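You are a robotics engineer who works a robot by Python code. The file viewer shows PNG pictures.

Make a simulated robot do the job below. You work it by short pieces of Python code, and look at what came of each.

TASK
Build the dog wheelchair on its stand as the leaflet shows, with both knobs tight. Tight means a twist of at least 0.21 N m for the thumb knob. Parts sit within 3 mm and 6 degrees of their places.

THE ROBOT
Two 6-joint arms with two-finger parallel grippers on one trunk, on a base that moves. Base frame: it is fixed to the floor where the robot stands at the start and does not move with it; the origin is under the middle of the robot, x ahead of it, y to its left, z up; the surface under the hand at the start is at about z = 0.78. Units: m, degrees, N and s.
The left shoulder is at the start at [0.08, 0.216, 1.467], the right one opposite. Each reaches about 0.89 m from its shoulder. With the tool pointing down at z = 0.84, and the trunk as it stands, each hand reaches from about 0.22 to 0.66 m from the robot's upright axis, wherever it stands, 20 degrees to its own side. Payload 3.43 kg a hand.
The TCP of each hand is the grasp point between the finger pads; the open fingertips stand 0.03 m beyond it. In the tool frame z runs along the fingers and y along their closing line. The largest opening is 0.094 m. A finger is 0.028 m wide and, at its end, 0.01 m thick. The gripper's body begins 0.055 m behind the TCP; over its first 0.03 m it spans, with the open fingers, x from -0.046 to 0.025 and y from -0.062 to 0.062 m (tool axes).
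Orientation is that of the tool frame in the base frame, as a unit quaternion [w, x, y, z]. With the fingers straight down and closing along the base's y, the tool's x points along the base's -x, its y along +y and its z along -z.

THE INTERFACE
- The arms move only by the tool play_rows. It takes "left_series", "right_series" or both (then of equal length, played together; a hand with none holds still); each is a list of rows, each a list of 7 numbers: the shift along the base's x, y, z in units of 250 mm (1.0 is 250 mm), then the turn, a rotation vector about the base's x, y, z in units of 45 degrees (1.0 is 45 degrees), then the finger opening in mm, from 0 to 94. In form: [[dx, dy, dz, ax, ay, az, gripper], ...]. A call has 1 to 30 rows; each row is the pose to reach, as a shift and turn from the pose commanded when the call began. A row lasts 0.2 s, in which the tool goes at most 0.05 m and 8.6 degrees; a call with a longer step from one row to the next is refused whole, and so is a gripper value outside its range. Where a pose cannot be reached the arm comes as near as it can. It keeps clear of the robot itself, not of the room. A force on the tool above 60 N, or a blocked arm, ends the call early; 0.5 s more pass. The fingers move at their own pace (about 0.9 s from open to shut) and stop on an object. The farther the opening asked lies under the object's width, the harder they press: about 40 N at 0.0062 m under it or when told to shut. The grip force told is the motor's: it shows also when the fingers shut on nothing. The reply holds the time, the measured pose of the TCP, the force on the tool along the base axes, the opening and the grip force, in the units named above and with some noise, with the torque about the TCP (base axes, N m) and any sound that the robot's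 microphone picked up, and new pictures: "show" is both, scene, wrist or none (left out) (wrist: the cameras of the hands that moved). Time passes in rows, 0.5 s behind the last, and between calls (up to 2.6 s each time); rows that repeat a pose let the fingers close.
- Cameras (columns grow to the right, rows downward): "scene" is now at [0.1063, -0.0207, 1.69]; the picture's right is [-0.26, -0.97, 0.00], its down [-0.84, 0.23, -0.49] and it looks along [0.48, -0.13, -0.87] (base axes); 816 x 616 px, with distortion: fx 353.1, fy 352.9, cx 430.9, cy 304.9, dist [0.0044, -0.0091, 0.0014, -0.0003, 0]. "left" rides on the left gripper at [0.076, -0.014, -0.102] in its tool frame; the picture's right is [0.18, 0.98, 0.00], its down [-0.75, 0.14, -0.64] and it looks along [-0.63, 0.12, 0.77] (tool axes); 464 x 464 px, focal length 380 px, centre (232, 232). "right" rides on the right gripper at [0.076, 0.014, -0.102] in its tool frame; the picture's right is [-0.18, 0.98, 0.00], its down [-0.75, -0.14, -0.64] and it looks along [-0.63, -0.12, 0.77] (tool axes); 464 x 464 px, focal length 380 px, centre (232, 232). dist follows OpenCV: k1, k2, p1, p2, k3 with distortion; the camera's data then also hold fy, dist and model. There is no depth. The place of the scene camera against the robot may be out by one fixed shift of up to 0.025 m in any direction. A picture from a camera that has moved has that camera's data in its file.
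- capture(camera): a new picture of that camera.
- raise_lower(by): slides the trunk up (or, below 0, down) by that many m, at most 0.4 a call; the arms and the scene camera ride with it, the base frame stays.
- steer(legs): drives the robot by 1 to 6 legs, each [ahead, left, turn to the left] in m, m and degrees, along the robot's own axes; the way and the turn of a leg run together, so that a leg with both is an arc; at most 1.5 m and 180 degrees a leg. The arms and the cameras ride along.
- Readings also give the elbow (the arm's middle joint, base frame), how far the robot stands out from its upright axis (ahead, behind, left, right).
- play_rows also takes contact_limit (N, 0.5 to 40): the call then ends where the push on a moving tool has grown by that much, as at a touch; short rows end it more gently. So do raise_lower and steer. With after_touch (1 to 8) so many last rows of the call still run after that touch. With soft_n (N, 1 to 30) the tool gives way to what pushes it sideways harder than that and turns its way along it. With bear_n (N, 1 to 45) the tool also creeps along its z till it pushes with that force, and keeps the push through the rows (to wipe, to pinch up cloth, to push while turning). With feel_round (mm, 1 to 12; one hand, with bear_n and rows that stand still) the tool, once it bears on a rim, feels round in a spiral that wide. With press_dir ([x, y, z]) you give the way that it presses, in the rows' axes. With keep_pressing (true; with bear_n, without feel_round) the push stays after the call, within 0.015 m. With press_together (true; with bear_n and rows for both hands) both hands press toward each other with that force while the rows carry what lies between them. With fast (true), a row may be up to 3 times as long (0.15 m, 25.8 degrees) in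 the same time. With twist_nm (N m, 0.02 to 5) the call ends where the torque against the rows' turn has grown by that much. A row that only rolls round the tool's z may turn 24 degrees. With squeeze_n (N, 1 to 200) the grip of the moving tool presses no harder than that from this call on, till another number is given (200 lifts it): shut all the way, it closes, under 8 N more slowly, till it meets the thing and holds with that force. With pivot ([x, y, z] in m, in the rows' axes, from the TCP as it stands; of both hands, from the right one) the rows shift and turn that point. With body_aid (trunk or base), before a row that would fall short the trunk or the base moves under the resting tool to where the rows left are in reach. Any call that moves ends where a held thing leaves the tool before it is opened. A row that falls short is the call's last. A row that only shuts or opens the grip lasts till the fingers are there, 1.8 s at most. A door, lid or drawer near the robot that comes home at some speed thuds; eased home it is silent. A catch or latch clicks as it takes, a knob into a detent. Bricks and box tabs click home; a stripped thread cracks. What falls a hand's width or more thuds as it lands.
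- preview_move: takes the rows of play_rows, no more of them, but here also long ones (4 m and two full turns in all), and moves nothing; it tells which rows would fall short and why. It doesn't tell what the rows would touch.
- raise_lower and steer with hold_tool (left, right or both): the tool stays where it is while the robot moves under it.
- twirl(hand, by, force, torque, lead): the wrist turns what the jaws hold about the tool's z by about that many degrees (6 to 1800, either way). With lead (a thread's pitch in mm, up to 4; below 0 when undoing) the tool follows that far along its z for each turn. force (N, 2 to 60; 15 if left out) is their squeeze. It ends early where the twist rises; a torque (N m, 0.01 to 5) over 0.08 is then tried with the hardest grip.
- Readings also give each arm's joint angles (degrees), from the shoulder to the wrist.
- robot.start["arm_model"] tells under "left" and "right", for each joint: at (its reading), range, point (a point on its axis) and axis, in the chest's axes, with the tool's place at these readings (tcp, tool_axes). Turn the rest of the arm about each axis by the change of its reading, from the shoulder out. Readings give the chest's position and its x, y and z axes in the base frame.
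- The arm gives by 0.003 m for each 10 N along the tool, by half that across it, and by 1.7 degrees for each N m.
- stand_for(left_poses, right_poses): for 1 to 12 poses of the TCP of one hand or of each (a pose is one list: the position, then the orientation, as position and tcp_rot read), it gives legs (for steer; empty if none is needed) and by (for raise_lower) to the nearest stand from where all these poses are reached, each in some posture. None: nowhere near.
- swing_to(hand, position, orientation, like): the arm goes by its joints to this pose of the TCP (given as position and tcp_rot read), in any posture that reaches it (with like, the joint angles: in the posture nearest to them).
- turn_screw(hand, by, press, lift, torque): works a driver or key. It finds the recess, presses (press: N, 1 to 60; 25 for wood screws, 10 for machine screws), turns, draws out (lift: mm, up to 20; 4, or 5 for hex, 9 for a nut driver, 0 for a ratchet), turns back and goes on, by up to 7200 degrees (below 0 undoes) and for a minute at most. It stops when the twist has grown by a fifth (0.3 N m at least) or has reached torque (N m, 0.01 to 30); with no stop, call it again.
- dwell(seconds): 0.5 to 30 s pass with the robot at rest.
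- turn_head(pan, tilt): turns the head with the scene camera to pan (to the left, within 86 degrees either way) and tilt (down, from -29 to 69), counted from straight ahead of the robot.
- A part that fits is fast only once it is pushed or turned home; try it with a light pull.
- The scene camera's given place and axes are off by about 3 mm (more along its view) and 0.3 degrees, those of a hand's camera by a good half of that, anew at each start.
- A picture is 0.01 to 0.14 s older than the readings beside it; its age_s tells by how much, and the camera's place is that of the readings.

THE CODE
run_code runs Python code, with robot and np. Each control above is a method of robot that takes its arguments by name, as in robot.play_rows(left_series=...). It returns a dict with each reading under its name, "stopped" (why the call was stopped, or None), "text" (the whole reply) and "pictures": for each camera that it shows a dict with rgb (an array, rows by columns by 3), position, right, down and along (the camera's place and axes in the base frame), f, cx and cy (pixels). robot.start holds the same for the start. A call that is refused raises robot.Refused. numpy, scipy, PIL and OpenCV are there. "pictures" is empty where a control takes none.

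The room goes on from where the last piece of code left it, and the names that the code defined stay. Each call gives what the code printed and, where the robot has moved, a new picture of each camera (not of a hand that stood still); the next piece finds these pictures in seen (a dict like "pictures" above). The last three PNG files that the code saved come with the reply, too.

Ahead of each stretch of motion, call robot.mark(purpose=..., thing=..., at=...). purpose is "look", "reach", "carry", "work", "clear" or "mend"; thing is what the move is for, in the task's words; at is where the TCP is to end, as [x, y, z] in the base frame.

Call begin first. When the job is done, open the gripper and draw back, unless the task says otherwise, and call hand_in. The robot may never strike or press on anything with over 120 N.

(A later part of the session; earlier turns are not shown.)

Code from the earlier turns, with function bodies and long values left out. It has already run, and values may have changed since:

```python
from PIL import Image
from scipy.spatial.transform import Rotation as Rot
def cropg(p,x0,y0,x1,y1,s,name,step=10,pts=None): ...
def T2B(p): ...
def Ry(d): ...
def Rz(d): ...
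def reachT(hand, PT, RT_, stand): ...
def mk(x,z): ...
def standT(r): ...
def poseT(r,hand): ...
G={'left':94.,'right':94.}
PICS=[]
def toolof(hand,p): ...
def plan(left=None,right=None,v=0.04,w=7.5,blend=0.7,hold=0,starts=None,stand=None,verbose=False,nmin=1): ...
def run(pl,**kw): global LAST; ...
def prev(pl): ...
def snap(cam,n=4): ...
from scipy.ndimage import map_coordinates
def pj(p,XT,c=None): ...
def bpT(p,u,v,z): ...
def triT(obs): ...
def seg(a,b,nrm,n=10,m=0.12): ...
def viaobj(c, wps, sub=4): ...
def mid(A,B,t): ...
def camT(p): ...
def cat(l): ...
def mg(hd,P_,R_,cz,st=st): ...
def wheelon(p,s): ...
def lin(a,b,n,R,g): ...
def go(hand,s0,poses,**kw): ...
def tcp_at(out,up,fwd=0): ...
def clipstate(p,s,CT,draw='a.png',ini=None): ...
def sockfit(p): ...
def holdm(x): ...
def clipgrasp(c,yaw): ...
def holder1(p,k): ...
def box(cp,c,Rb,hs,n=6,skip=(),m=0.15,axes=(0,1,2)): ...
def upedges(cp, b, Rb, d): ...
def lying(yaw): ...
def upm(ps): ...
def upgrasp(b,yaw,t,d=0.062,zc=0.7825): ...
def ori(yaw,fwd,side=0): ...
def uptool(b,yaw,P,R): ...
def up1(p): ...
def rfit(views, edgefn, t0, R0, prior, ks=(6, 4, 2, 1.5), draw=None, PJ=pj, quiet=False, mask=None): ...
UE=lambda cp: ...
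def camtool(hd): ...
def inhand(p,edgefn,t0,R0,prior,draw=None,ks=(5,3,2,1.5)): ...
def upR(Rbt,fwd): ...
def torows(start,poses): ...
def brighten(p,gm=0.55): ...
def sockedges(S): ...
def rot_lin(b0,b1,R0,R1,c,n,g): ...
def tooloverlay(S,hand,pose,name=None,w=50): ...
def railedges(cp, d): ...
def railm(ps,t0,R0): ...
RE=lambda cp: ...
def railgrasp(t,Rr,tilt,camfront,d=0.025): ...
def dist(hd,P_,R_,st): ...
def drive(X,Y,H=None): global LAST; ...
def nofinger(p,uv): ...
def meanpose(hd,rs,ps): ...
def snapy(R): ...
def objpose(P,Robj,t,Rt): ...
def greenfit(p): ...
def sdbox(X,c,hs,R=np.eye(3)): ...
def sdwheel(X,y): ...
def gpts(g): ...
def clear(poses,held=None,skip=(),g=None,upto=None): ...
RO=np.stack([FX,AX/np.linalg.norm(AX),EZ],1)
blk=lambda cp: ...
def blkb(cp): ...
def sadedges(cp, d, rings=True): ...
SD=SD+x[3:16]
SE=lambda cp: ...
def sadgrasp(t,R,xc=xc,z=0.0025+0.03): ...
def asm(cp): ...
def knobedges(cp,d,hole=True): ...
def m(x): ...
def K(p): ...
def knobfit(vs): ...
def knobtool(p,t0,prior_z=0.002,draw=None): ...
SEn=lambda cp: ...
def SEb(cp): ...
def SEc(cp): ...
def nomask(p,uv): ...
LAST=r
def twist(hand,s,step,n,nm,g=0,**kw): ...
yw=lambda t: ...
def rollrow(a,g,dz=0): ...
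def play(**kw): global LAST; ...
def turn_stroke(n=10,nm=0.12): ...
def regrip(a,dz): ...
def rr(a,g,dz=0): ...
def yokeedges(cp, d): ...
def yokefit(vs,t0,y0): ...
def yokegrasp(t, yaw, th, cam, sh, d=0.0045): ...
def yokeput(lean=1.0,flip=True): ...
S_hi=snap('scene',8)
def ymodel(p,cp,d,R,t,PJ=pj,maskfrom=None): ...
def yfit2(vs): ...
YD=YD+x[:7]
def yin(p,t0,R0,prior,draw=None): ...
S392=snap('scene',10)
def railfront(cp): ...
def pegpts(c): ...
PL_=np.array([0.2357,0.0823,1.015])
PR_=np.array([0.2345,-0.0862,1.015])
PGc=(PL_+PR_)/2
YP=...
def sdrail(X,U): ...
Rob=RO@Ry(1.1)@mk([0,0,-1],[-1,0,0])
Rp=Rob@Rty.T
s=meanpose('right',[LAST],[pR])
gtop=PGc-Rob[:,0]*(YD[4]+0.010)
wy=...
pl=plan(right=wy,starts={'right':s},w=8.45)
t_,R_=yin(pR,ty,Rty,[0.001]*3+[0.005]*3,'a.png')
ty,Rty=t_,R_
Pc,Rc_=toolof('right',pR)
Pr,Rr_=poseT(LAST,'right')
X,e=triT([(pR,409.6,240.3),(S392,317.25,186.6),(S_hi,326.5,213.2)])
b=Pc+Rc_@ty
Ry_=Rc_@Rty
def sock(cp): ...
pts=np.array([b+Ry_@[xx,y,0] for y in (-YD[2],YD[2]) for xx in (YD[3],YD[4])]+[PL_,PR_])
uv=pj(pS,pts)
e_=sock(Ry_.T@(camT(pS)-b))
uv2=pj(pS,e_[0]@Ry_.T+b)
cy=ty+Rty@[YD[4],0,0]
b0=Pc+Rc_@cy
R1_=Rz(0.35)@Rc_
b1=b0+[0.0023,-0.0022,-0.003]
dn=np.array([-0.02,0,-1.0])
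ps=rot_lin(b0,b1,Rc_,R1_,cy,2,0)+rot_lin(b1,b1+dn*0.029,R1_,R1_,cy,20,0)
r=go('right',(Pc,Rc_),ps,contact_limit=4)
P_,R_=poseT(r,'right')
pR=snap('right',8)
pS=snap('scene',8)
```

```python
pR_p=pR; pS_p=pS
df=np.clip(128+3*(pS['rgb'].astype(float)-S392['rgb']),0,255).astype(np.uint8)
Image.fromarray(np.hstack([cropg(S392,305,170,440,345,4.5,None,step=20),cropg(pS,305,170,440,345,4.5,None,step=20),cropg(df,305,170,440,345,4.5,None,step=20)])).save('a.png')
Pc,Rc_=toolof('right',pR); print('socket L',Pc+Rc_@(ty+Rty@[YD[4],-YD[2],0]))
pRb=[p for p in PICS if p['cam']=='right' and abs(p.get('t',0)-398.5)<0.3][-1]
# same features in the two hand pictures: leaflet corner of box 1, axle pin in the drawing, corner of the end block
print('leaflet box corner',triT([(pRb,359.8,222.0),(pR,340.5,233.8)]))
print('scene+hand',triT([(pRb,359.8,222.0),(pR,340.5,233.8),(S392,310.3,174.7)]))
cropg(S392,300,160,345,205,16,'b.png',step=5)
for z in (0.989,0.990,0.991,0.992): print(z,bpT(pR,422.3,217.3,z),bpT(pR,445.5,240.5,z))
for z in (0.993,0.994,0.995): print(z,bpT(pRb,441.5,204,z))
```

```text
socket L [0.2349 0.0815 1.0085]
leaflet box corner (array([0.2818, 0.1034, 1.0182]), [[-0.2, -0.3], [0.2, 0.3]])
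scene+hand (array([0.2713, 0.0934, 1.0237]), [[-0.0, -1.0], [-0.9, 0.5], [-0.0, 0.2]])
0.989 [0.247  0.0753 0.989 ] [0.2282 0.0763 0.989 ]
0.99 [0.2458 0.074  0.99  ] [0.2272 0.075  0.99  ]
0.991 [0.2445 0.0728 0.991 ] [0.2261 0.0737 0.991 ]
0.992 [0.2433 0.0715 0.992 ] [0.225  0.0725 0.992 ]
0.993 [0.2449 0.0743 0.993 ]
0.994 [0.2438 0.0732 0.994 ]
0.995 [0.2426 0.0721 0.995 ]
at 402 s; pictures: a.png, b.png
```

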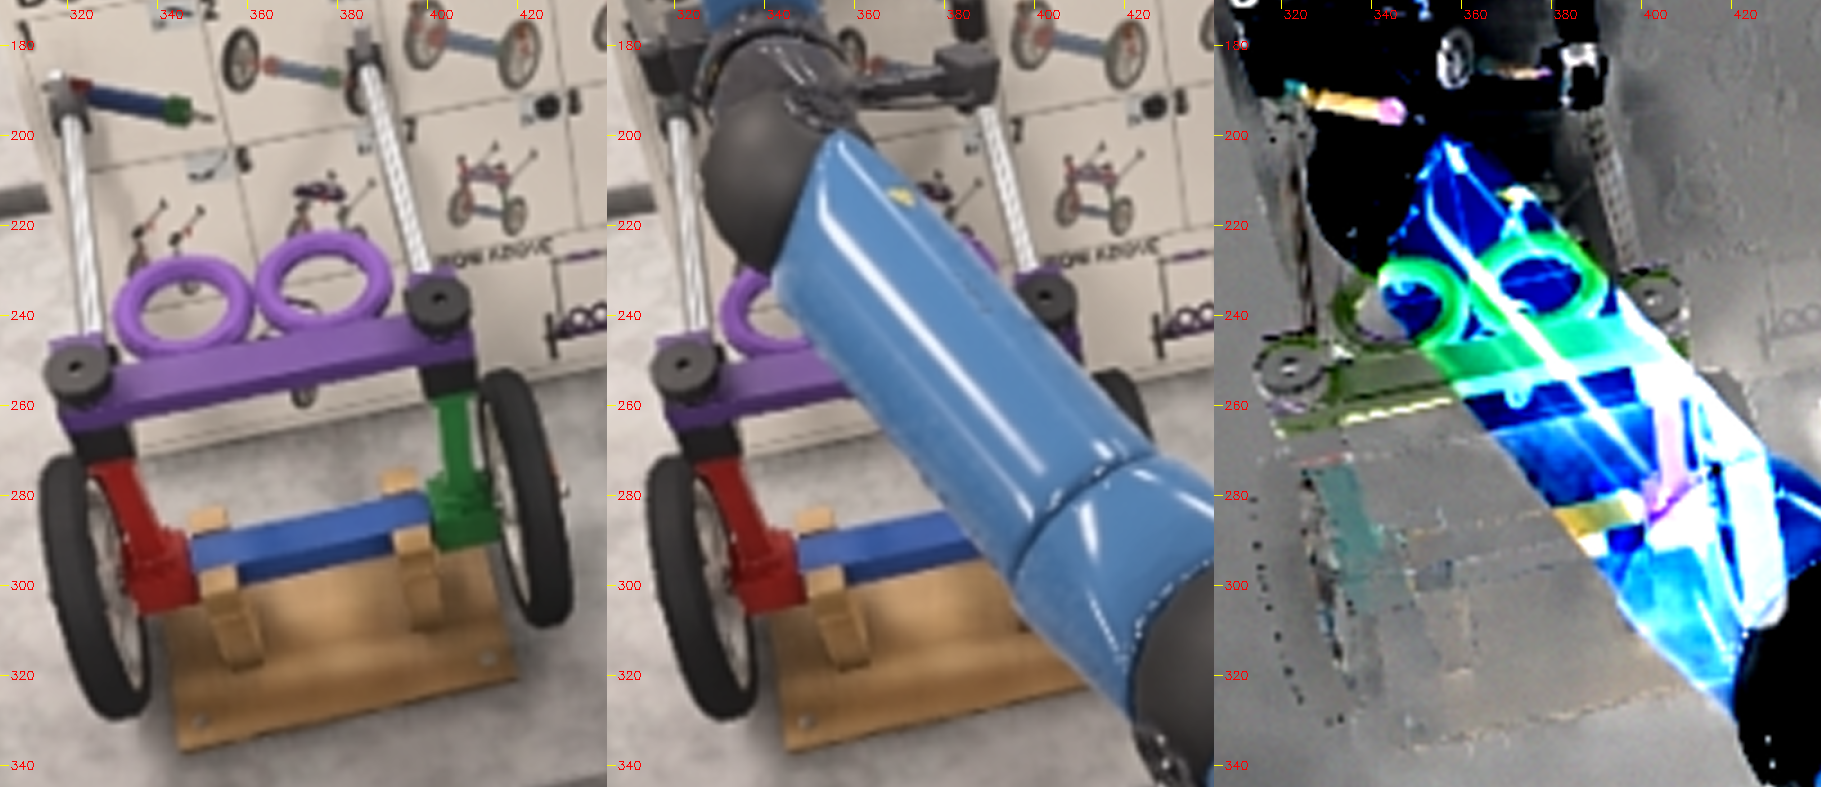

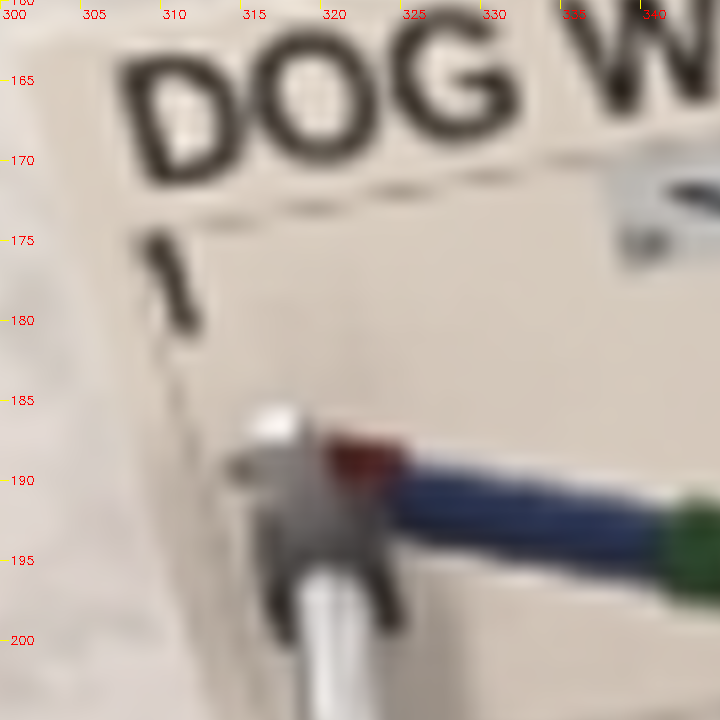

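```python
b0=Pc+Rc_@cy; R1_=Ry(0.6)@Rc_; dn=np.array([-0.03,0,-1.0])
b1=b0+[0.0006,0,-0.0005]
ps=rot_lin(b0,b1,Rc_,R1_,cy,1,0)+rot_lin(b1,b1+dn*0.021,R1_,R1_,cy,21,0)
r=go('right',(Pc,Rc_),ps,contact_limit=5)
P_,R_=poseT(r,'right'); print('socket bottoms',P_+R_@cy)
pR=snap('right',8); pS=snap('scene',8); cropg(brighten(pR,0.7),320,190,464,290,8,'c.png',step=10)
cropg(pS,300,150,420,240,9,'b.png',step=10)
```

```text
t 406.6 stopped stopped in row 22 (right hand): the force on the tool changed by as much as was asked; the commanded pose now lies on the row's line, as far along as the tool got stand [-0.6005  0.0012  0.7     1.4089]
  right [0.216  0.0146 1.0724] z [ 0.973 -0.006 -0.229] x [-0.007 -1.    -0.002] F [-0.2 -0.2  1.7] M [-0.06  0.02 -0.03] w 0.0186 40.4 q [-22.3, 41.6, 0.0, 47.0, -61.6, -25.9, -25.2]
right joints allow a turn about the tool's z of: [200.0, -140.0] | heard: snap, snap | stopped in row 22 (right hand): the force on the tool changed by as much as was asked; the commanded pose now lies on the row's line, as far along as the tool got
socket bottoms [ 0.2378 -0.0035  0.9932]
at 407 s; pictures: scene, right, c.png, b.png
```

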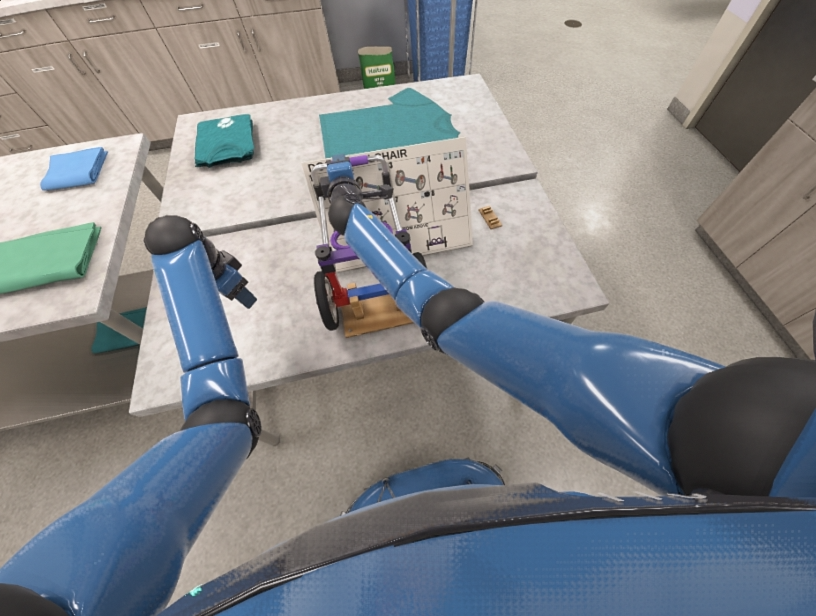

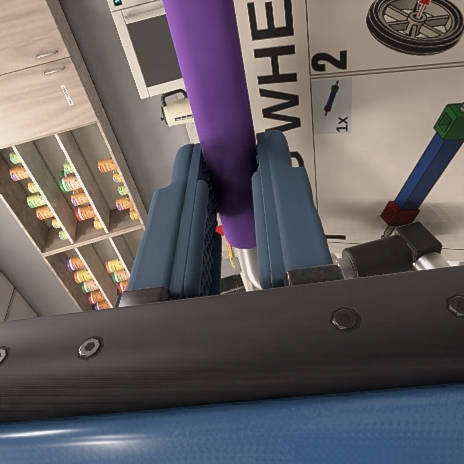

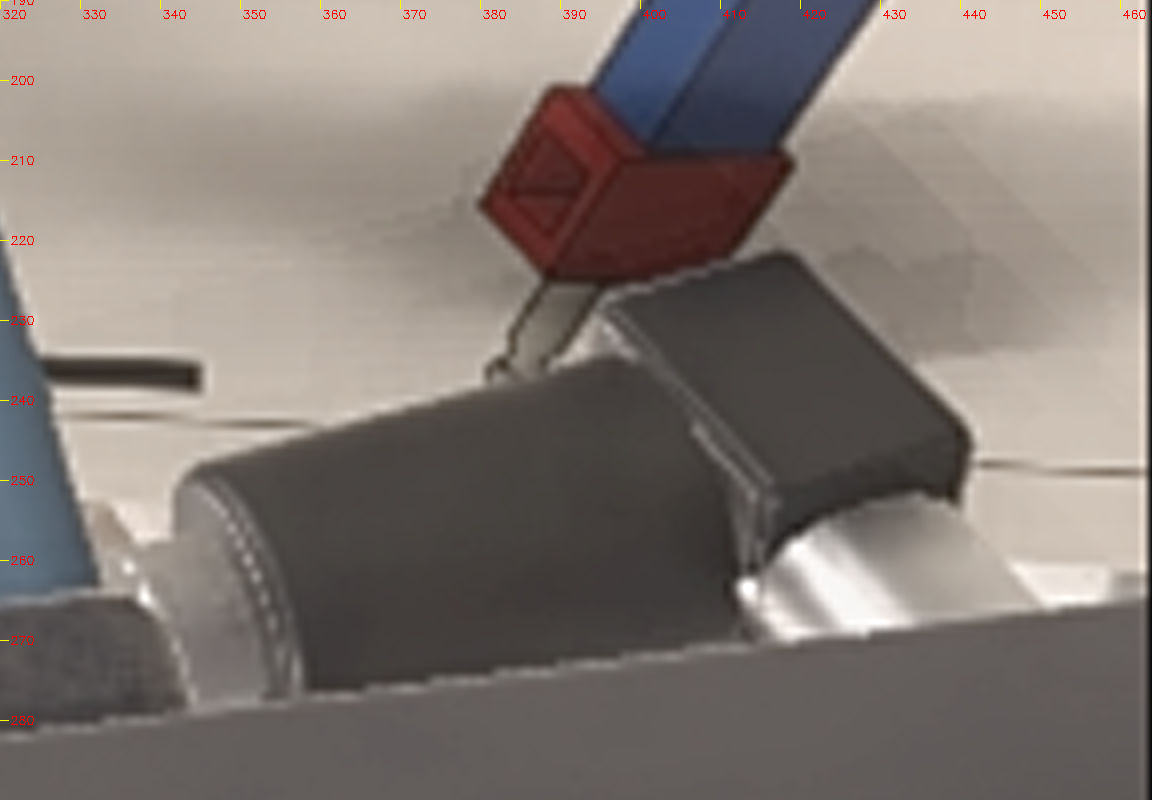

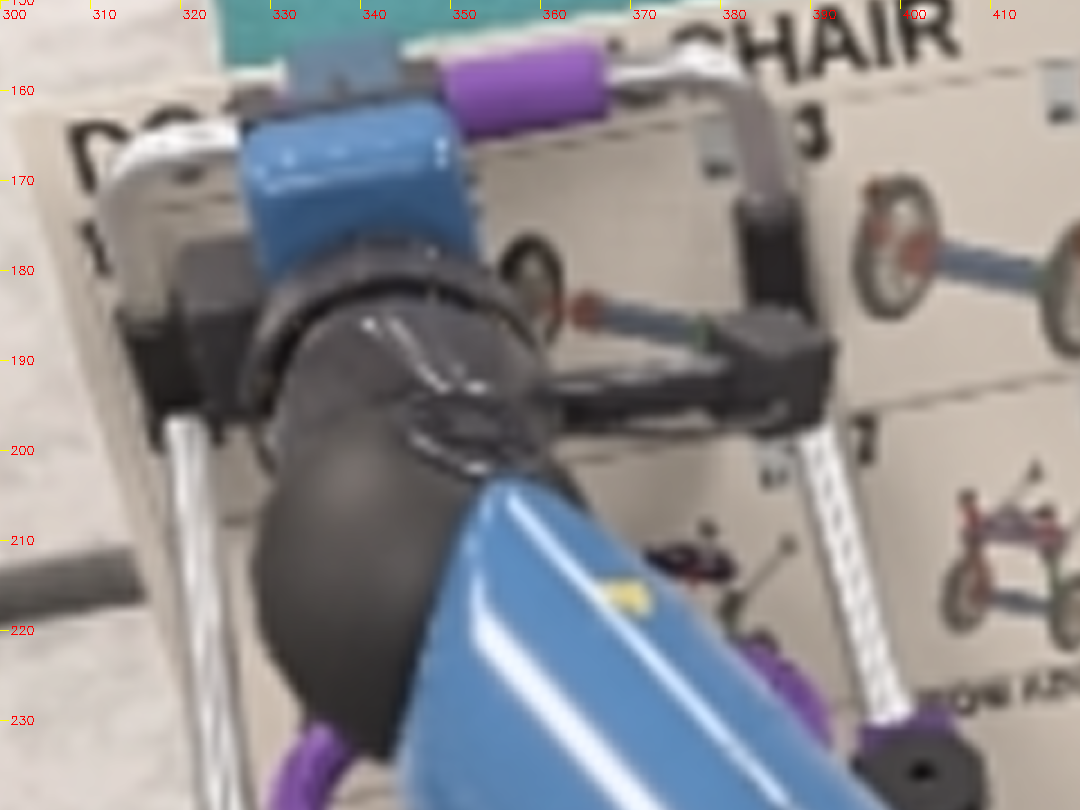

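```python
s=meanpose('right',[LAST],[pR]); P_=s[0]
Rh=Rz(-0.6)@Ry(1.9)@mk([0,-1,0],[1,0,0]); barc=np.array([0.007,0.002,1.018]); Ph=barc-Rh[:,2]*0.017
G['right']=34
wy=[(P_-s[1][:,2]*0.04+[0,0,0.003],s[1],34,0.025),(np.array([0.03,0.008,1.097]),s[1],34),(np.array([-0.06,0.003,1.075]),mid(s[1],Rh,0.5),34),(Ph+[-0.05,0,0.006],Rh,34,0.025),(Ph-Rh[:,2]*0.038,Rh,34,0.015)]
pl=plan(right=wy,starts={'right':s},verbose=True); prev(pl); clear(pl['right'][1])
G['right']=0
print(reachT('right',Ph,Rh,standT(LAST)))
for yw_ in (90,):
    print([mg('right',np.array([0.045,0.002,z]),ori(yw_,0),cz,standT(LAST)) for z in (1.045,1.075) for cz in (1.41,1.5)])
```

```text
0 [0.2076 0.0145 1.0743] [-23.  39.   0.  53. -57. -28. -31.] elbow [-0.28 -0.11  1.15]
    1 [0.1862 0.0144 1.0802] [-24.  34.   0.  62. -51. -31. -37.] elbow [-0.3  -0.12  1.13]
    2 [0.1574 0.0136 1.0853] [-25.  29.   0.  71. -47. -35. -42.] elbow [-0.33 -0.12  1.11]
    3 [0.1228 0.0122 1.0889] [-26.  24.   0.  81. -45. -39. -45.] elbow [-0.36 -0.13  1.09]
    4 [0.0866 0.0106 1.092 ] [-28.  18.   0.  89. -45. -42. -46.] elbow [-0.39 -0.14  1.08]
    5 [0.0503 0.0089 1.094 ] [-30.  13.   0.  97. -45. -45. -47.] elbow [-0.42 -0.15  1.07]
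    6 [0.0144 0.0071 1.0916] [-33.   8.   0. 103. -48. -47. -44.] elbow [-0.44 -0.16  1.06]
    7 [-0.0202  0.0052  1.084 ] [-36.   3.   0. 106. -54. -47. -39.] elbow [-0.47 -0.18  1.05]
    8 [-0.0473  0.0036  1.0721] [-39.  -1.   0. 107. -61. -46. -32.] elbow [-0.49 -0.19  1.05]
    9 [-0.0582  0.0027  1.054 ] [-40.  -3.   0. 105. -70. -44. -23.] elbow [-0.5  -0.2   1.05]
    10 [-0.0577  0.0024  1.0347] [-40.  -3.   0. 100. -78. -42. -14.] elbow [-0.51 -0.2   1.05]
    11 [-0.0512  0.0025  1.0229] [-39.  -2.   0.  96. -82. -41.  -9.] elbow [-0.5  -0.2   1.05]
    12 [-0.048   0.0026  1.0198] [-39.  -2.   0.  95. -83. -40.  -7.] elbow [-0.5  -0.2   1.05]
 check right rows 13 min margin 39.6 max step 9.5 elbow z 1.05 unreach [] end q [-39.  -2.   0.  95. -83. -40.  -7.]
every row is in reach
 clearance {('hand', 'saddle'): (0.0132, 12), ('hand', 'Lknob'): (0.0137, 4), ('hand', 'redstud'): (0.0295, 4)}
[(np.float64(57.4), array([-35.,   3.,   0.,  90., -84., -37.,  -7.])), (np.float64(-1.4), array([-35.,   3.,   0.,  90.,  96.,  37., 173.]))]
[np.float64(7.3), np.float64(22.3), np.float64(3.1), np.float64(16.8)]
at 407 s; pictures: scene
```

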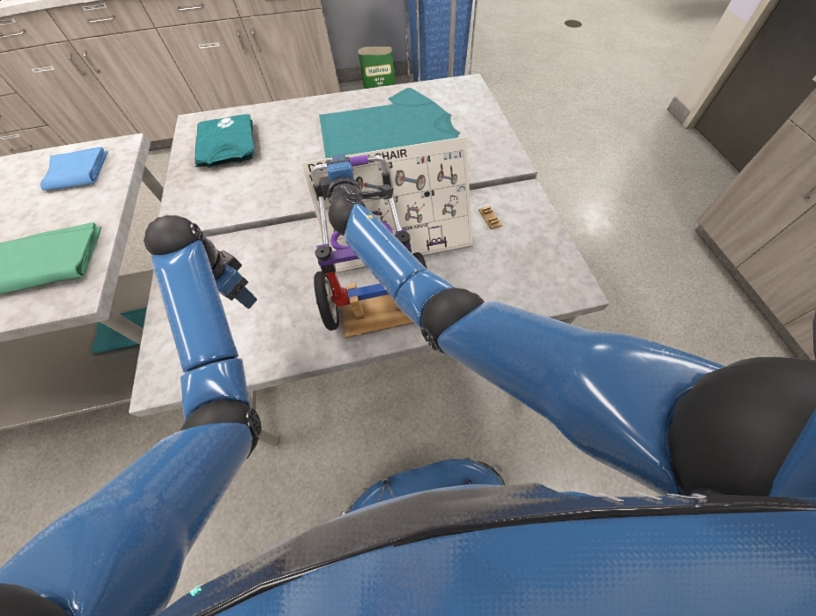

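```python
G['right']=34
wy=[(P_-s[1][:,2]*0.04+[0,0,0.003],s[1],34,0.025),(np.array([0.09,0.003,1.101]),s[1],34),(np.array([0.01,0.002,1.099]),s[1],34),(np.array([-0.062,0.002,1.078]),mid(s[1],Rh,0.5),34),(Ph+[-0.052,0,0.006],Rh,34,0.025),(Ph-Rh[:,2]*0.038,Rh,34,0.015)]
pl=plan(right=wy,starts={'right':s}); prev(pl); clear(pl['right'][1][:-2])
G['right']=0; ps=pl['right'][1]
robot.mark(purpose='clear',thing='yoke',at=list(map(float,T2B(ps[2][0]))))
r=go('right',s,[(P_,s[1],34)]+ps[:3])
robot.mark(purpose='mend',thing='uprights',at=list(map(float,T2B(Ph))))
r=go('right',ps[2],ps[3:])
pR=snap('right',8); pS=snap('scene',8)
cropg(pS,295,140,445,345,5,'b.png',step=20)
```

```text
check right rows 13 min margin 38.8 max step 10.3 elbow z 1.05 unreach [] end q [-39.  -2.   0.  95. -83. -40.  -7.]
every row is in reach
 clearance {('hand', 'saddle'): (0.0166, 0), ('hand', 'Lknob'): (0.019, 2)}
t 408.4 stopped None stand [-0.6005  0.0012  0.7     1.4104]
  right [0.1566 0.0118 1.0848] z [ 0.971 -0.004 -0.241] x [-0.005 -1.    -0.004] F [-0.4  0.  -0.3] M [-0.01  0.02  0.01] w 0.0336 0.1 q [-24.5, 29.3, 0.0, 71.2, -46.6, -35.1, -42.4]
right joints allow a turn about the tool's z of: [210.0, -130.0]
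t 410.8 stopped None stand [-0.6005  0.0012  0.7     1.4104]
  right [-0.0475  0.0023  1.0175] z [ 0.999 -0.009 -0.041] x [-0.009 -1.     0.005] F [-0.1 -0.5  0.4] M [-0.    0.01  0.  ] w 0.0336 0.1 q [-38.1, -1.5, 0.0, 94.3, -83.1, -39.7, -7.4]
right joints allow a turn about the tool's z of: [180.0, -160.0]
at 411 s; pictures: scene, right, b.png
```

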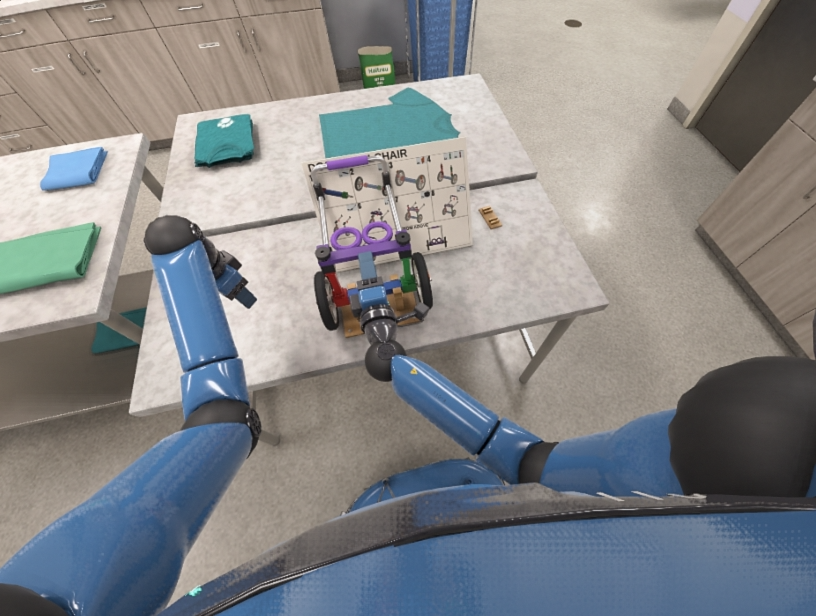

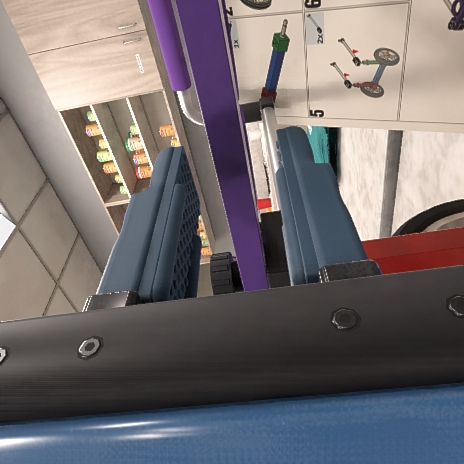

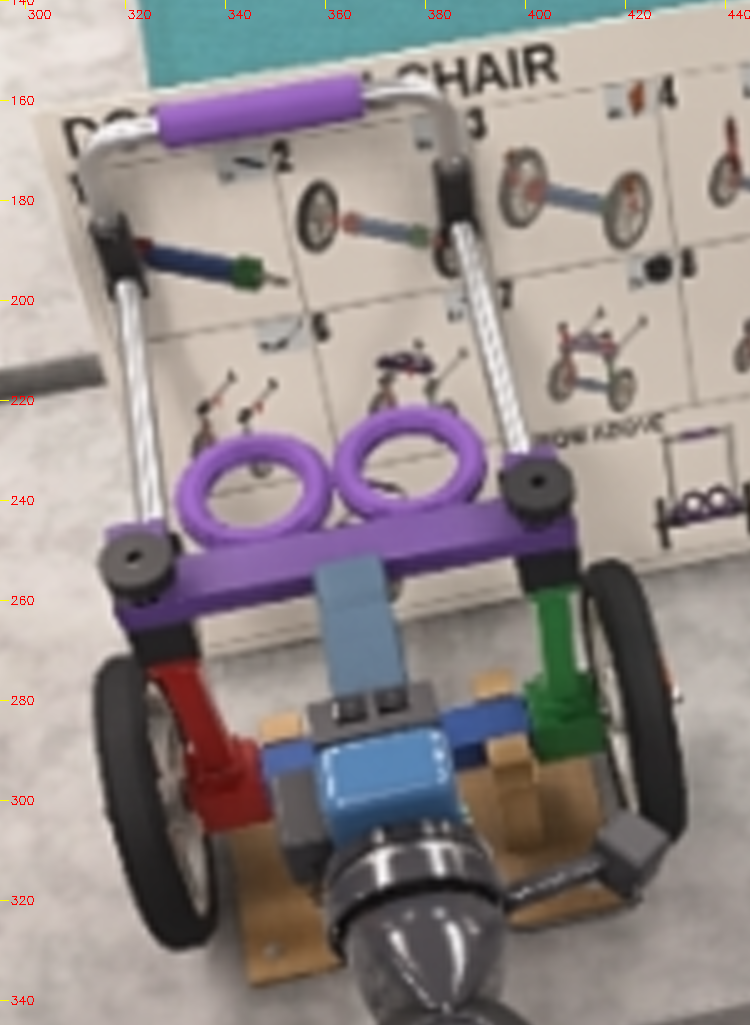

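```python
Pc,Rc_=toolof('right',pR); I3=np.eye(3); Rs=Rz(-0.6)@Ry(1.9); ts=np.array([0.007,0.002,1.0112])
def baredges(cp): return cat([seg([-SD[0],-0.03,SD[2]],[-SD[0],0.06,SD[2]],I3[2],20),seg([-SD[0],-0.03,0],[-SD[0],0.06,0],-I3[2],20)])
cropg(brighten(pR,0.7),150,0,310,300,3.3,'b.png',step=20,pts=pj(pR,baredges(0)[0]@Rs.T+ts))
t_,R_=rfit([(brighten(pR,0.7),camT(pR))],baredges,ts,Rs,[0.001,1e-5,0.003,0.005,1e-5,1e-5],ks=(6,4,2,1.5),draw='a.png',mask=nofinger); print(t_,Pc,poseT(LAST,'right')[0])
print(Rot.from_matrix(Rc_@Rh.T).as_rotvec(degrees=True))
t2,R2=rfit([(pS,camT(pS))],SEb,[0.0065,0.002,1.0115],RO@Ry(1.9),[0.003,0.003,1e-5,1e-4,1e-4,0.02],ks=(2,1.5,1.5)); print(t2)
t2,R2=rfit([(S392,camT(S392))],SEb,[0.0065,0.002,1.0115],RO@Ry(1.2),[0.003,0.003,1e-5,1e-4,1e-4,0.02],ks=(2,1.5,1.5)); print(t2)
```

```text
fit n 35 median|res| 0.08
  shift mm [-20.4   0.   -1.3] turn deg [ 0.11 -0.   -0.  ]
[-0.0134  0.002   1.0099] [-0.0484  0.0028  1.0181] [-0.0475  0.0023  1.0175]
[-0.3024  0.4258  0.1784]
  fit n 71 median|res| 0.16
  shift mm [-1.1 -0.3 -0. ] turn deg [ 0.   -0.   -0.18]
[0.0054 0.0017 1.0115]
  fit n 79 median|res| 0.16
  shift mm [-1.1 -0.4 -0. ] turn deg [ 0.    0.   -0.27]
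[0.0054 0.0016 1.0115]
at 411 s; pictures: b.png, a.png
```

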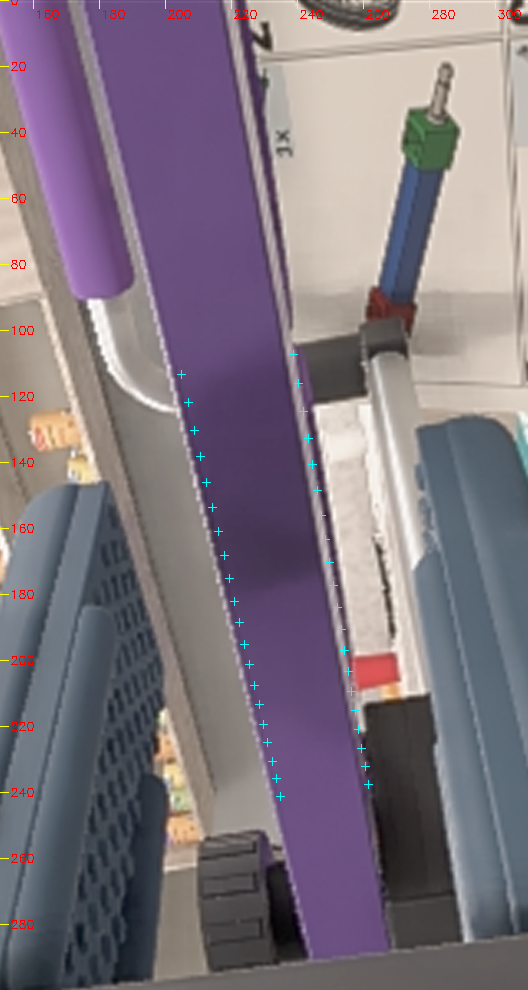

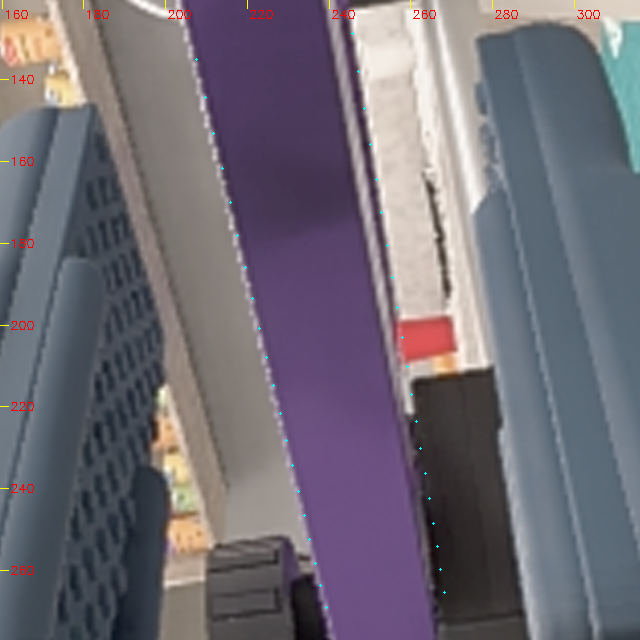

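```python
Rh=Rz(-0.6)@Ry(1.15)@mk([0,-1,0],[1,0,0]); barc=np.array([0.0052,0.0025,1.0187]); Ph=barc-Rh[:,2]*0.017
ps=[(Pc+(Ph-Pc)*t,mid(Rc_,Rh,min(1,2*t)),g) for t,g in ((0.2,34),(0.45,32),(0.7,28),(0.9,24),(1.0,22))]
robot.mark(purpose='mend',thing='uprights',at=list(map(float,T2B(Ph))))
r=go('right',(Pc,Rc_),ps,contact_limit=3)
if not r['stopped']: r=play(right_series=[[0,0,0,0,0,0,0]],squeeze_n=30); G['right']=0
pR=snap('right',8); pS_a=snap('scene',10)
```

```text
t 413.2 stopped None stand [-0.6005  0.0012  0.7     1.4103]
  right [-0.0104  0.0034  1.0181] z [ 1.    -0.015 -0.021] x [-0.015 -1.     0.001] F [-0.   0.6 -0.8] M [-0.02 -0.03  0.01] w 0.0268 0.0 q [-34.9, 3.4, 0.0, 88.2, -86.0, -36.8, -4.2]
right joints allow a turn about the tool's z of: [170.0, -170.0]
t 414.0 stopped None stand [-0.6006  0.0013  0.7     1.4103]
  right [-0.0111  0.0017  1.0186] z [ 1.    -0.016 -0.021] x [-0.016 -1.    -0.002] F [-3.5  1.1  2.2] M [-0.01  0.06 -0.03] w 0.0135 25.0 q [-34.9, 3.3, 0.0, 88.3, -86.0, -36.7, -4.1]
    right joints allow a turn about the tool's z of: [170.0, -170.0]
at 414 s; pictures: scene, right
```

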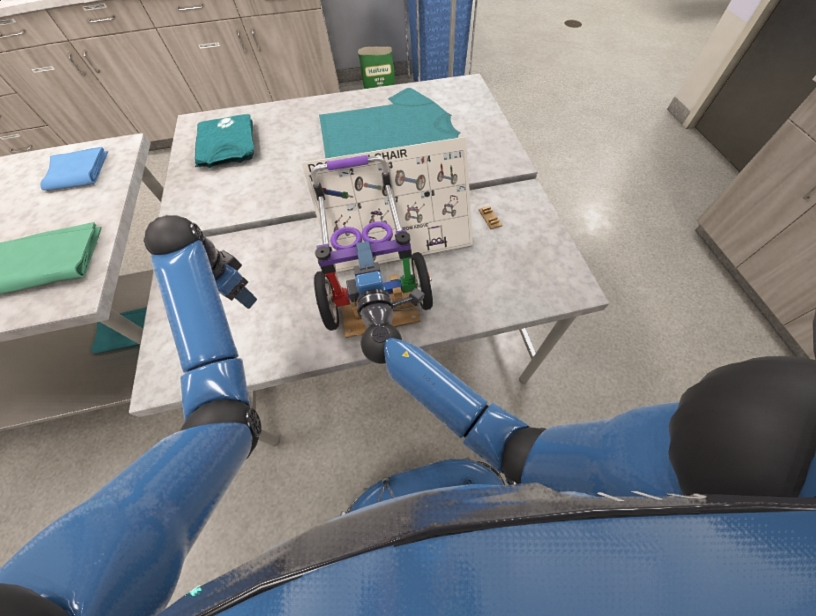

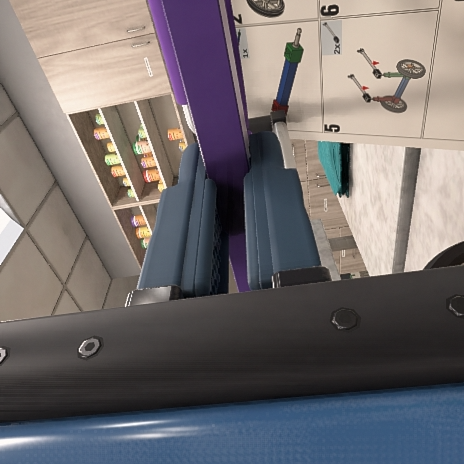

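```python
s=meanpose('right',[LAST],[pR])
ps=[(s[0]+[-0.0015,0,0.001],s[1],0)]+[(s[0]+[-0.002,0,z],s[1],0) for z in (0.003,0.005,0.007,0.009,0.011,0.013,0.014,0.014,0.014)]
r=go('right',s,ps,contact_limit=9.5,squeeze_n=200); print(r.get('right_mean force'))
pR=snap('right',8); pS_b=snap('scene',10)
df=np.clip(128+3*(pS_b['rgb'].astype(float)-pS_a['rgb']),0,255).astype(np.uint8)
Image.fromarray(np.hstack([cropg(p,300,150,440,340,4.3,None,step=20) for p in (pS_a,pS_b,df)])).save('a.png')
```

```text
t 415.3 stopped stopped in row 4 (right hand): the force on the tool changed by as much as was asked; the commanded pose now lies on the row's line, as far along as the tool got stand [-0.6005  0.0012  0.7     1.4104]
  right [-0.0122  0.0028  1.0186] z [ 1.    -0.015 -0.024] x [-0.015 -1.    -0.001] F [ 1.1 -1.1  0.6] M [-0.04  0.07  0.03] w 0.0133 24.0 q [-35.1, 3.1, 0.0, 88.6, -85.8, -36.9, -4.4]
right joints allow a turn about the tool's z of: [170.0, -160.0] | stopped in row 4 (right hand): the force on the tool changed by as much as was asked; the commanded pose now lies on the row's line, as far along as the tool got
None
at 415 s; pictures: scene, a.png
```

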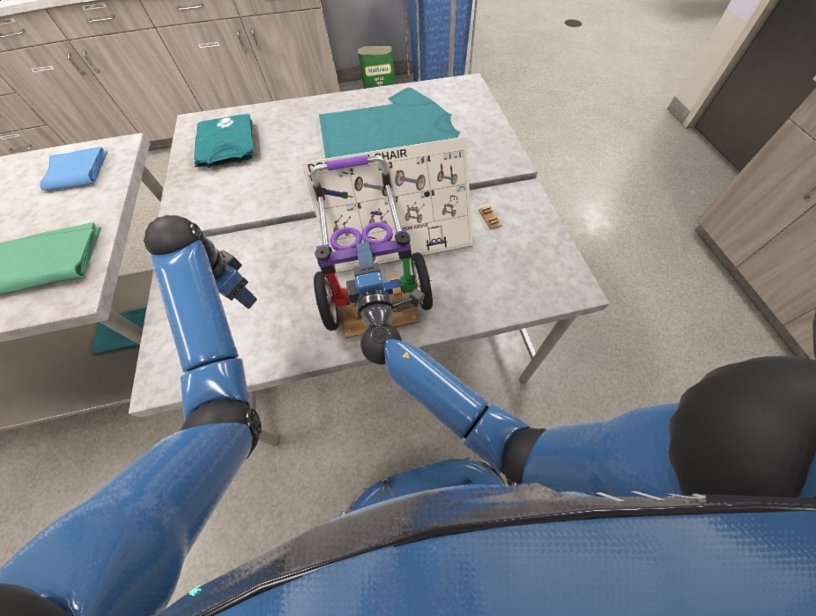

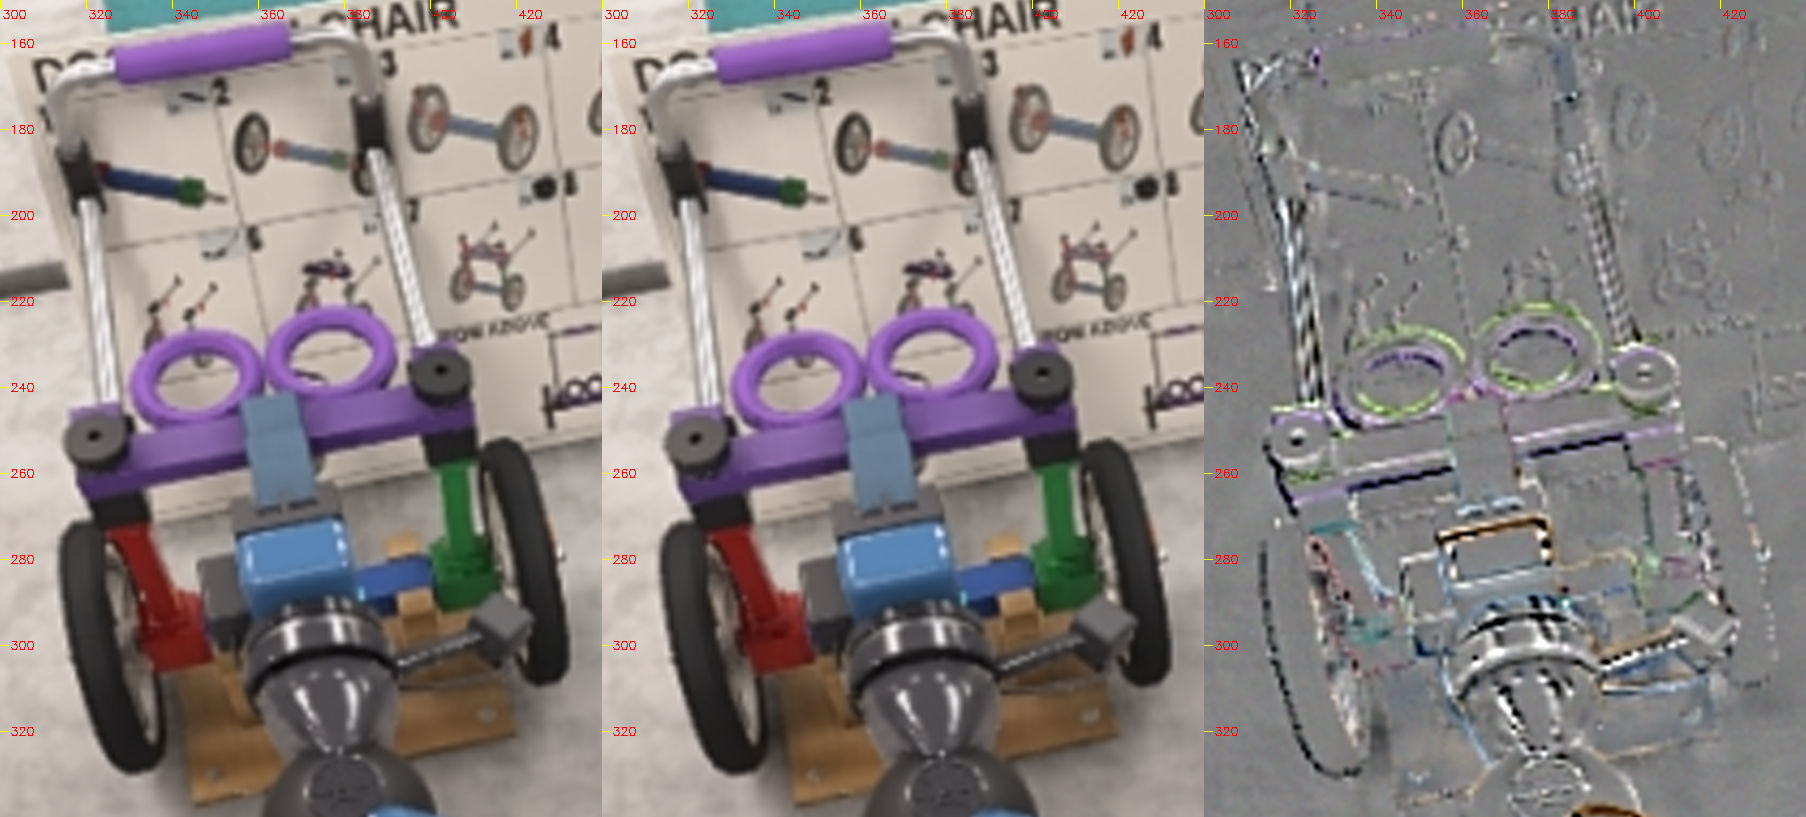

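```python
s=meanpose('right',[LAST],[pR]); pS_a=pS_b
ps=[(s[0]+[0.0002*z/0.01,0,z],s[1],0) for z in (0.0015,0.003,0.0045,0.006,0.008,0.010,0.012,0.0135,0.0135,0.0135)]
r=go('right',s,ps,contact_limit=13); print(r.get('right_mean force'))
pR=snap('right',8); pS_b=snap('scene',10)
df=np.clip(128+3*(pS_b['rgb'].astype(float)-pS_a['rgb']),0,255).astype(np.uint8)
Image.fromarray(np.hstack([cropg(p,300,150,440,340,4.3,None,step=20) for p in (pS_a,pS_b,df)])).save('a.png')
```

```text
t 416.9 stopped stopped in row 5 (right hand): the force on the tool changed by as much as was asked; the commanded pose now lies on the row's line, as far along as the tool got stand [-0.6006  0.0011  0.7     1.4105]
  right [-0.0118  0.0011  1.0192] z [ 1.    -0.015 -0.027] x [-0.015 -1.     0.   ] F [-2.5 -0.3 -2.4] M [-0.02  0.27  0.02] w 0.0132 40.2 q [-35.0, 3.2, 0.0, 88.7, -84.9, -36.9, -5.2]
right joints allow a turn about the tool's z of: [170.0, -160.0] | stopped in row 5 (right hand): the force on the tool changed by as much as was asked; the commanded pose now lies on the row's line, as far along as the tool got
None
at 417 s; pictures: scene, a.png
```

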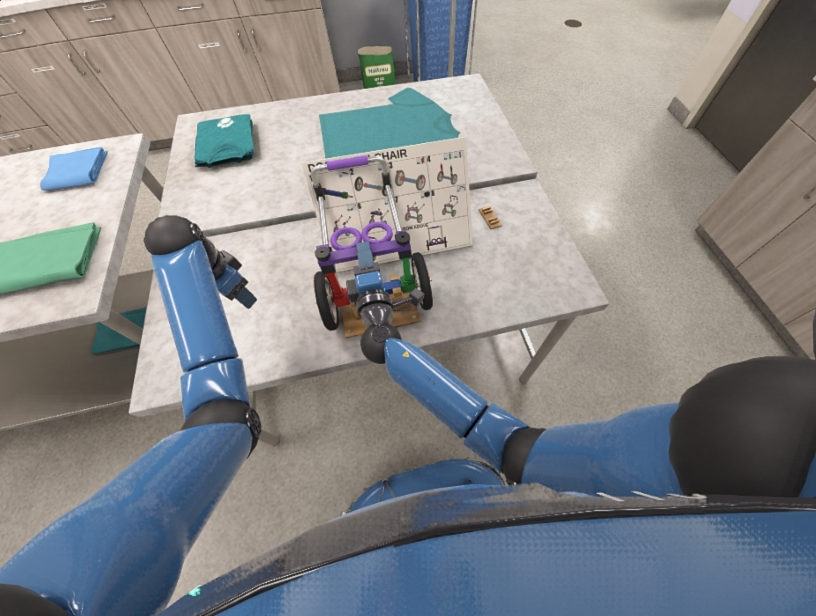

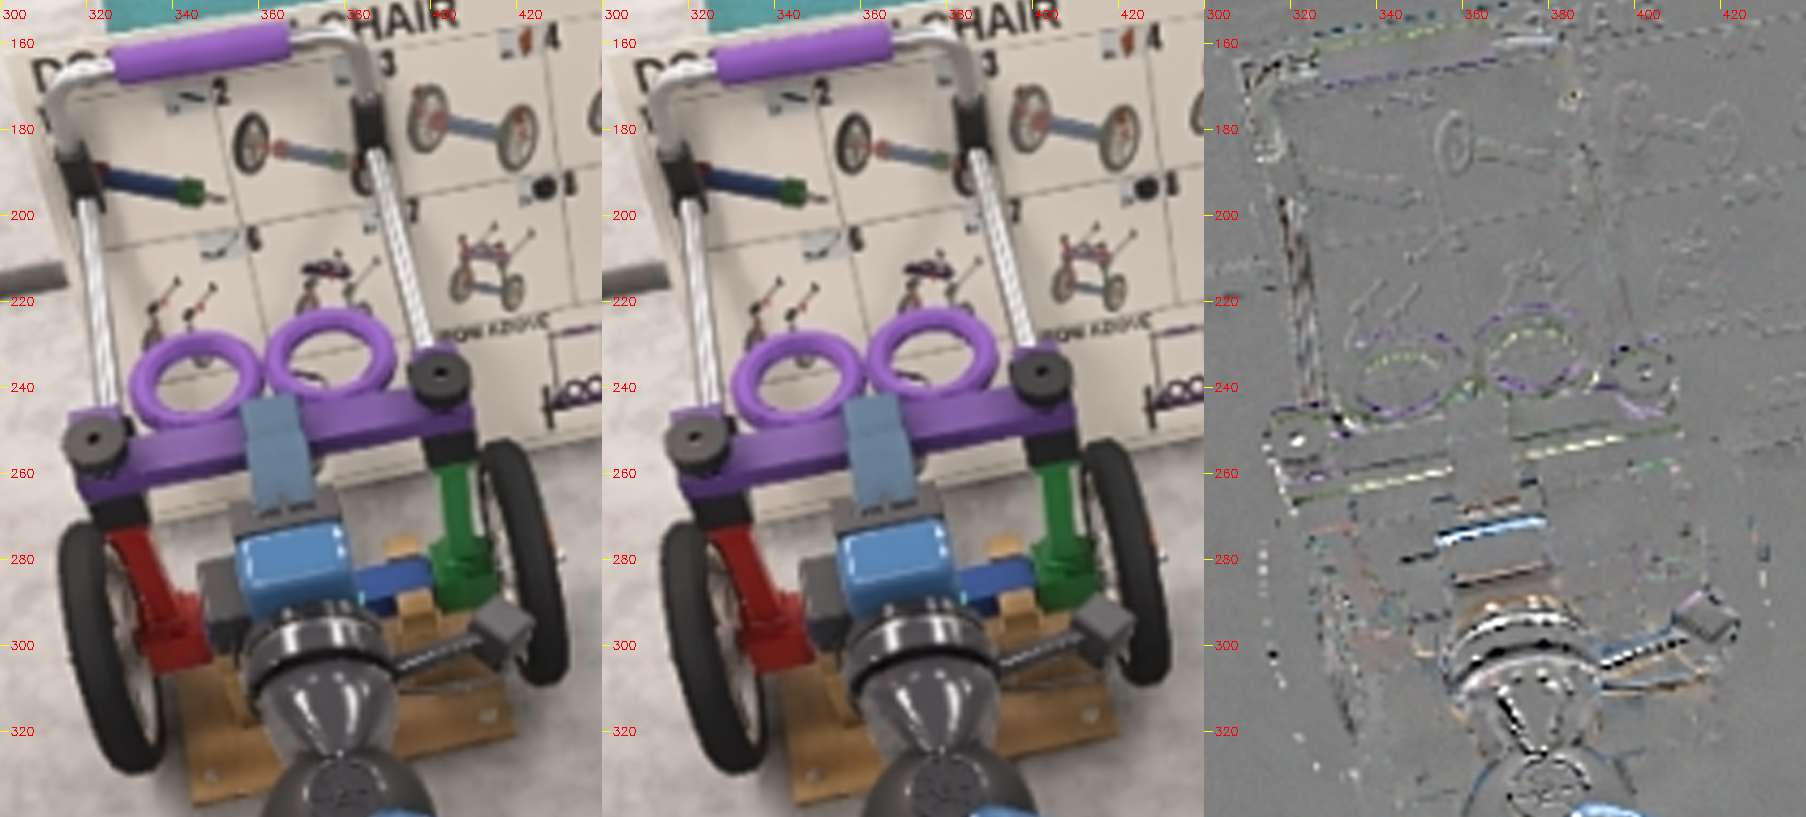

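```python
SS=[p for p in PICS if p['cam']=='scene' and p.get('t',0)>315]
ref=S392
import scipy.optimize as so
def patchshift(p,ref,c,w,z):
    # shift in table X,Y (at height z) that maps ref's patch round c onto p
    xs=np.linspace(-w[0],w[0],int(w[0]*2000)+1); ys=np.linspace(-w[1],w[1],int(w[1]*2000)+1)
    Q=np.array([[c[0]+a,c[1]+b,z] for a in xs for b in ys])
    def smp(p,Q):
        uv=pj(p,Q); g=p['rgb'].astype(float); v=np.stack([map_coordinates(g[...,k],[uv[:,1],uv[:,0]],order=3) for k in range(3)],1); return v/v.mean()
    r0=smp(ref,Q); s=so.least_squares(lambda d:(smp(p,Q+[d[0],d[1],0])-r0).ravel(),[0,0],diff_step=None,x_scale=0.001,loss='soft_l1',f_scale=0.1)
    return (s.x*1000).round(1),round(float(np.std(s.fun)),2)
for p in SS:
    print(p['t'],'Lknob',patchshift(p,ref,[0.0055,0.087],(0.017,0.017),1.0425),'Rknob',patchshift(p,ref,[0.0045,-0.083],(0.017,0.012),1.0425),'Lwheel',patchshift(p,ref,[-0.03,0.13],(0.045,0.015),0.865),'tubeEnd',patchshift(p,ref,[0.215,0.083],(0.016,0.010),0.988))
```

```text
318.1 Lknob (array([-0. ,  0.5]), 0.08) Rknob (array([-11. ,  -1.2]), 0.36) Lwheel (array([-0.9, -0.5]), 0.14) tubeEnd (array([0.4, 0.5]), 0.07)
322.8 Lknob (array([0.1, 0.4]), 0.09) Rknob (array([-3.4,  3.9]), 0.38) Lwheel (array([-0.6, -0.7]), 0.16) tubeEnd (array([0.6, 0.6]), 0.06)
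386.6 Lknob (array([0.1, 0.2]), 0.08) Rknob (array([0.1, 0.2]), 0.1) Lwheel (array([-0.7, -0.5]), 0.13) tubeEnd (array([0.3, 0. ]), 0.07)
388.2 Lknob (array([-0.1,  0.1]), 0.01) Rknob (array([-0.1,  0.1]), 0.02) Lwheel (array([-0.1,  0.1]), 0.03) tubeEnd (array([0.2, 0.2]), 0.02)
392.2 Lknob (array([0., 0.]), 0.0) Rknob (array([0., 0.]), 0.0) Lwheel (array([0., 0.]), 0.0) tubeEnd (array([0., 0.]), 0.0)
398.5 Lknob (array([ 0.2, -0. ]), 0.05) Rknob (array([ 1.3, -1.1]), 0.44) Lwheel (array([ 0.1, -0.2]), 0.11) tubeEnd (array([2.7, 0.7]), 0.26)
401.7 Lknob (array([ 1.7, -0.1]), 0.08) Rknob (array([ 2.9, -1.3]), 0.38) Lwheel (array([ 0.3, -0.1]), 0.1) tubeEnd (array([-1.1,  0. ]), 0.04)
406.6 Lknob (array([ 0.9, -0.1]), 0.08) Rknob (array([ 1.9, -1. ]), 0.36) Lwheel (array([ 0.5, -0.2]), 0.14) tubeEnd (array([-0.5,  0.8]), 0.05)
410.8 Lknob (array([0.1, 0.1]), 0.03) Rknob (array([-0.1,  0.1]), 0.04) Lwheel (array([ 0.6, -0.1]), 0.13) tubeEnd (array([-0.2,  1. ]), 0.07)
414.0 Lknob (array([0.2, 0. ]), 0.04) Rknob (array([0.2, 0.2]), 0.05) Lwheel (array([ 0.6, -0.1]), 0.15) tubeEnd (array([-0.5,  0.9]), 0.06)
415.3 Lknob (array([-0.6,  0.2]), 0.05) Rknob (array([-0.5,  0.2]), 0.06) Lwheel (array([ 0.1, -0.3]), 0.15) tubeEnd (array([-0.3,  1.3]), 0.08)
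416.9 Lknob (array([0.2, 0.2]), 0.03) Rknob (array([0.1, 0.4]), 0.05) Lwheel (array([ 0.4, -0.2]), 0.15) tubeEnd (array([-0.6,  1.1]), 0.08)
at 417 s; pictures: none, as the robot has not moved
```

```python
s=meanpose('right',[LAST],[pR])
R1_=Ry(-1.3)@s[1]; P1=s[0]+[-0.0034,0,-0.0003]
ps=[(s[0]+(P1-s[0])*t,mid(s[1],R1_,t),0) for t in (0.33,0.66,1,1,1)]
r=go('right',s,ps); print(r.get('right_mean force'))
pR=snap('right',8); pS_a=p=snap('scene',10)
print('Lknob',patchshift(p,ref,[0.0055,0.087],(0.017,0.017),1.0425),'Rknob',patchshift(p,ref,[0.0045,-0.083],(0.017,0.012),1.0425),'Lwheel',patchshift(p,ref,[-0.03,0.13],(0.045,0.015),0.865),'tubeEnd',patchshift(p,ref,[0.215,0.083],(0.016,0.010),0.988))
```

```text
t 418.0 stopped None stand [-0.6005  0.0012  0.7     1.4104]
  right [-0.0158  0.0034  1.0189] z [ 1.    -0.015 -0.004] x [-0.015 -1.    -0.004] F [-0.9 -2.8 -0.4] M [-0.19  0.31 -0.02] w 0.0131 39.8 q [-35.4, 2.9, 0.0, 88.1, -88.3, -37.2, -1.9]
right joints allow a turn about the tool's z of: [170.0, -170.0]
[-1.09, -1.1, -0.19]
Lknob (array([-3.8,  0.6]), 0.06) Rknob (array([-3.9,  0.7]), 0.07) Lwheel (array([-0.8,  0.1]), 0.13) tubeEnd (array([1.9, 2.1]), 0.05)
at 418 s; pictures: scene, right
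```

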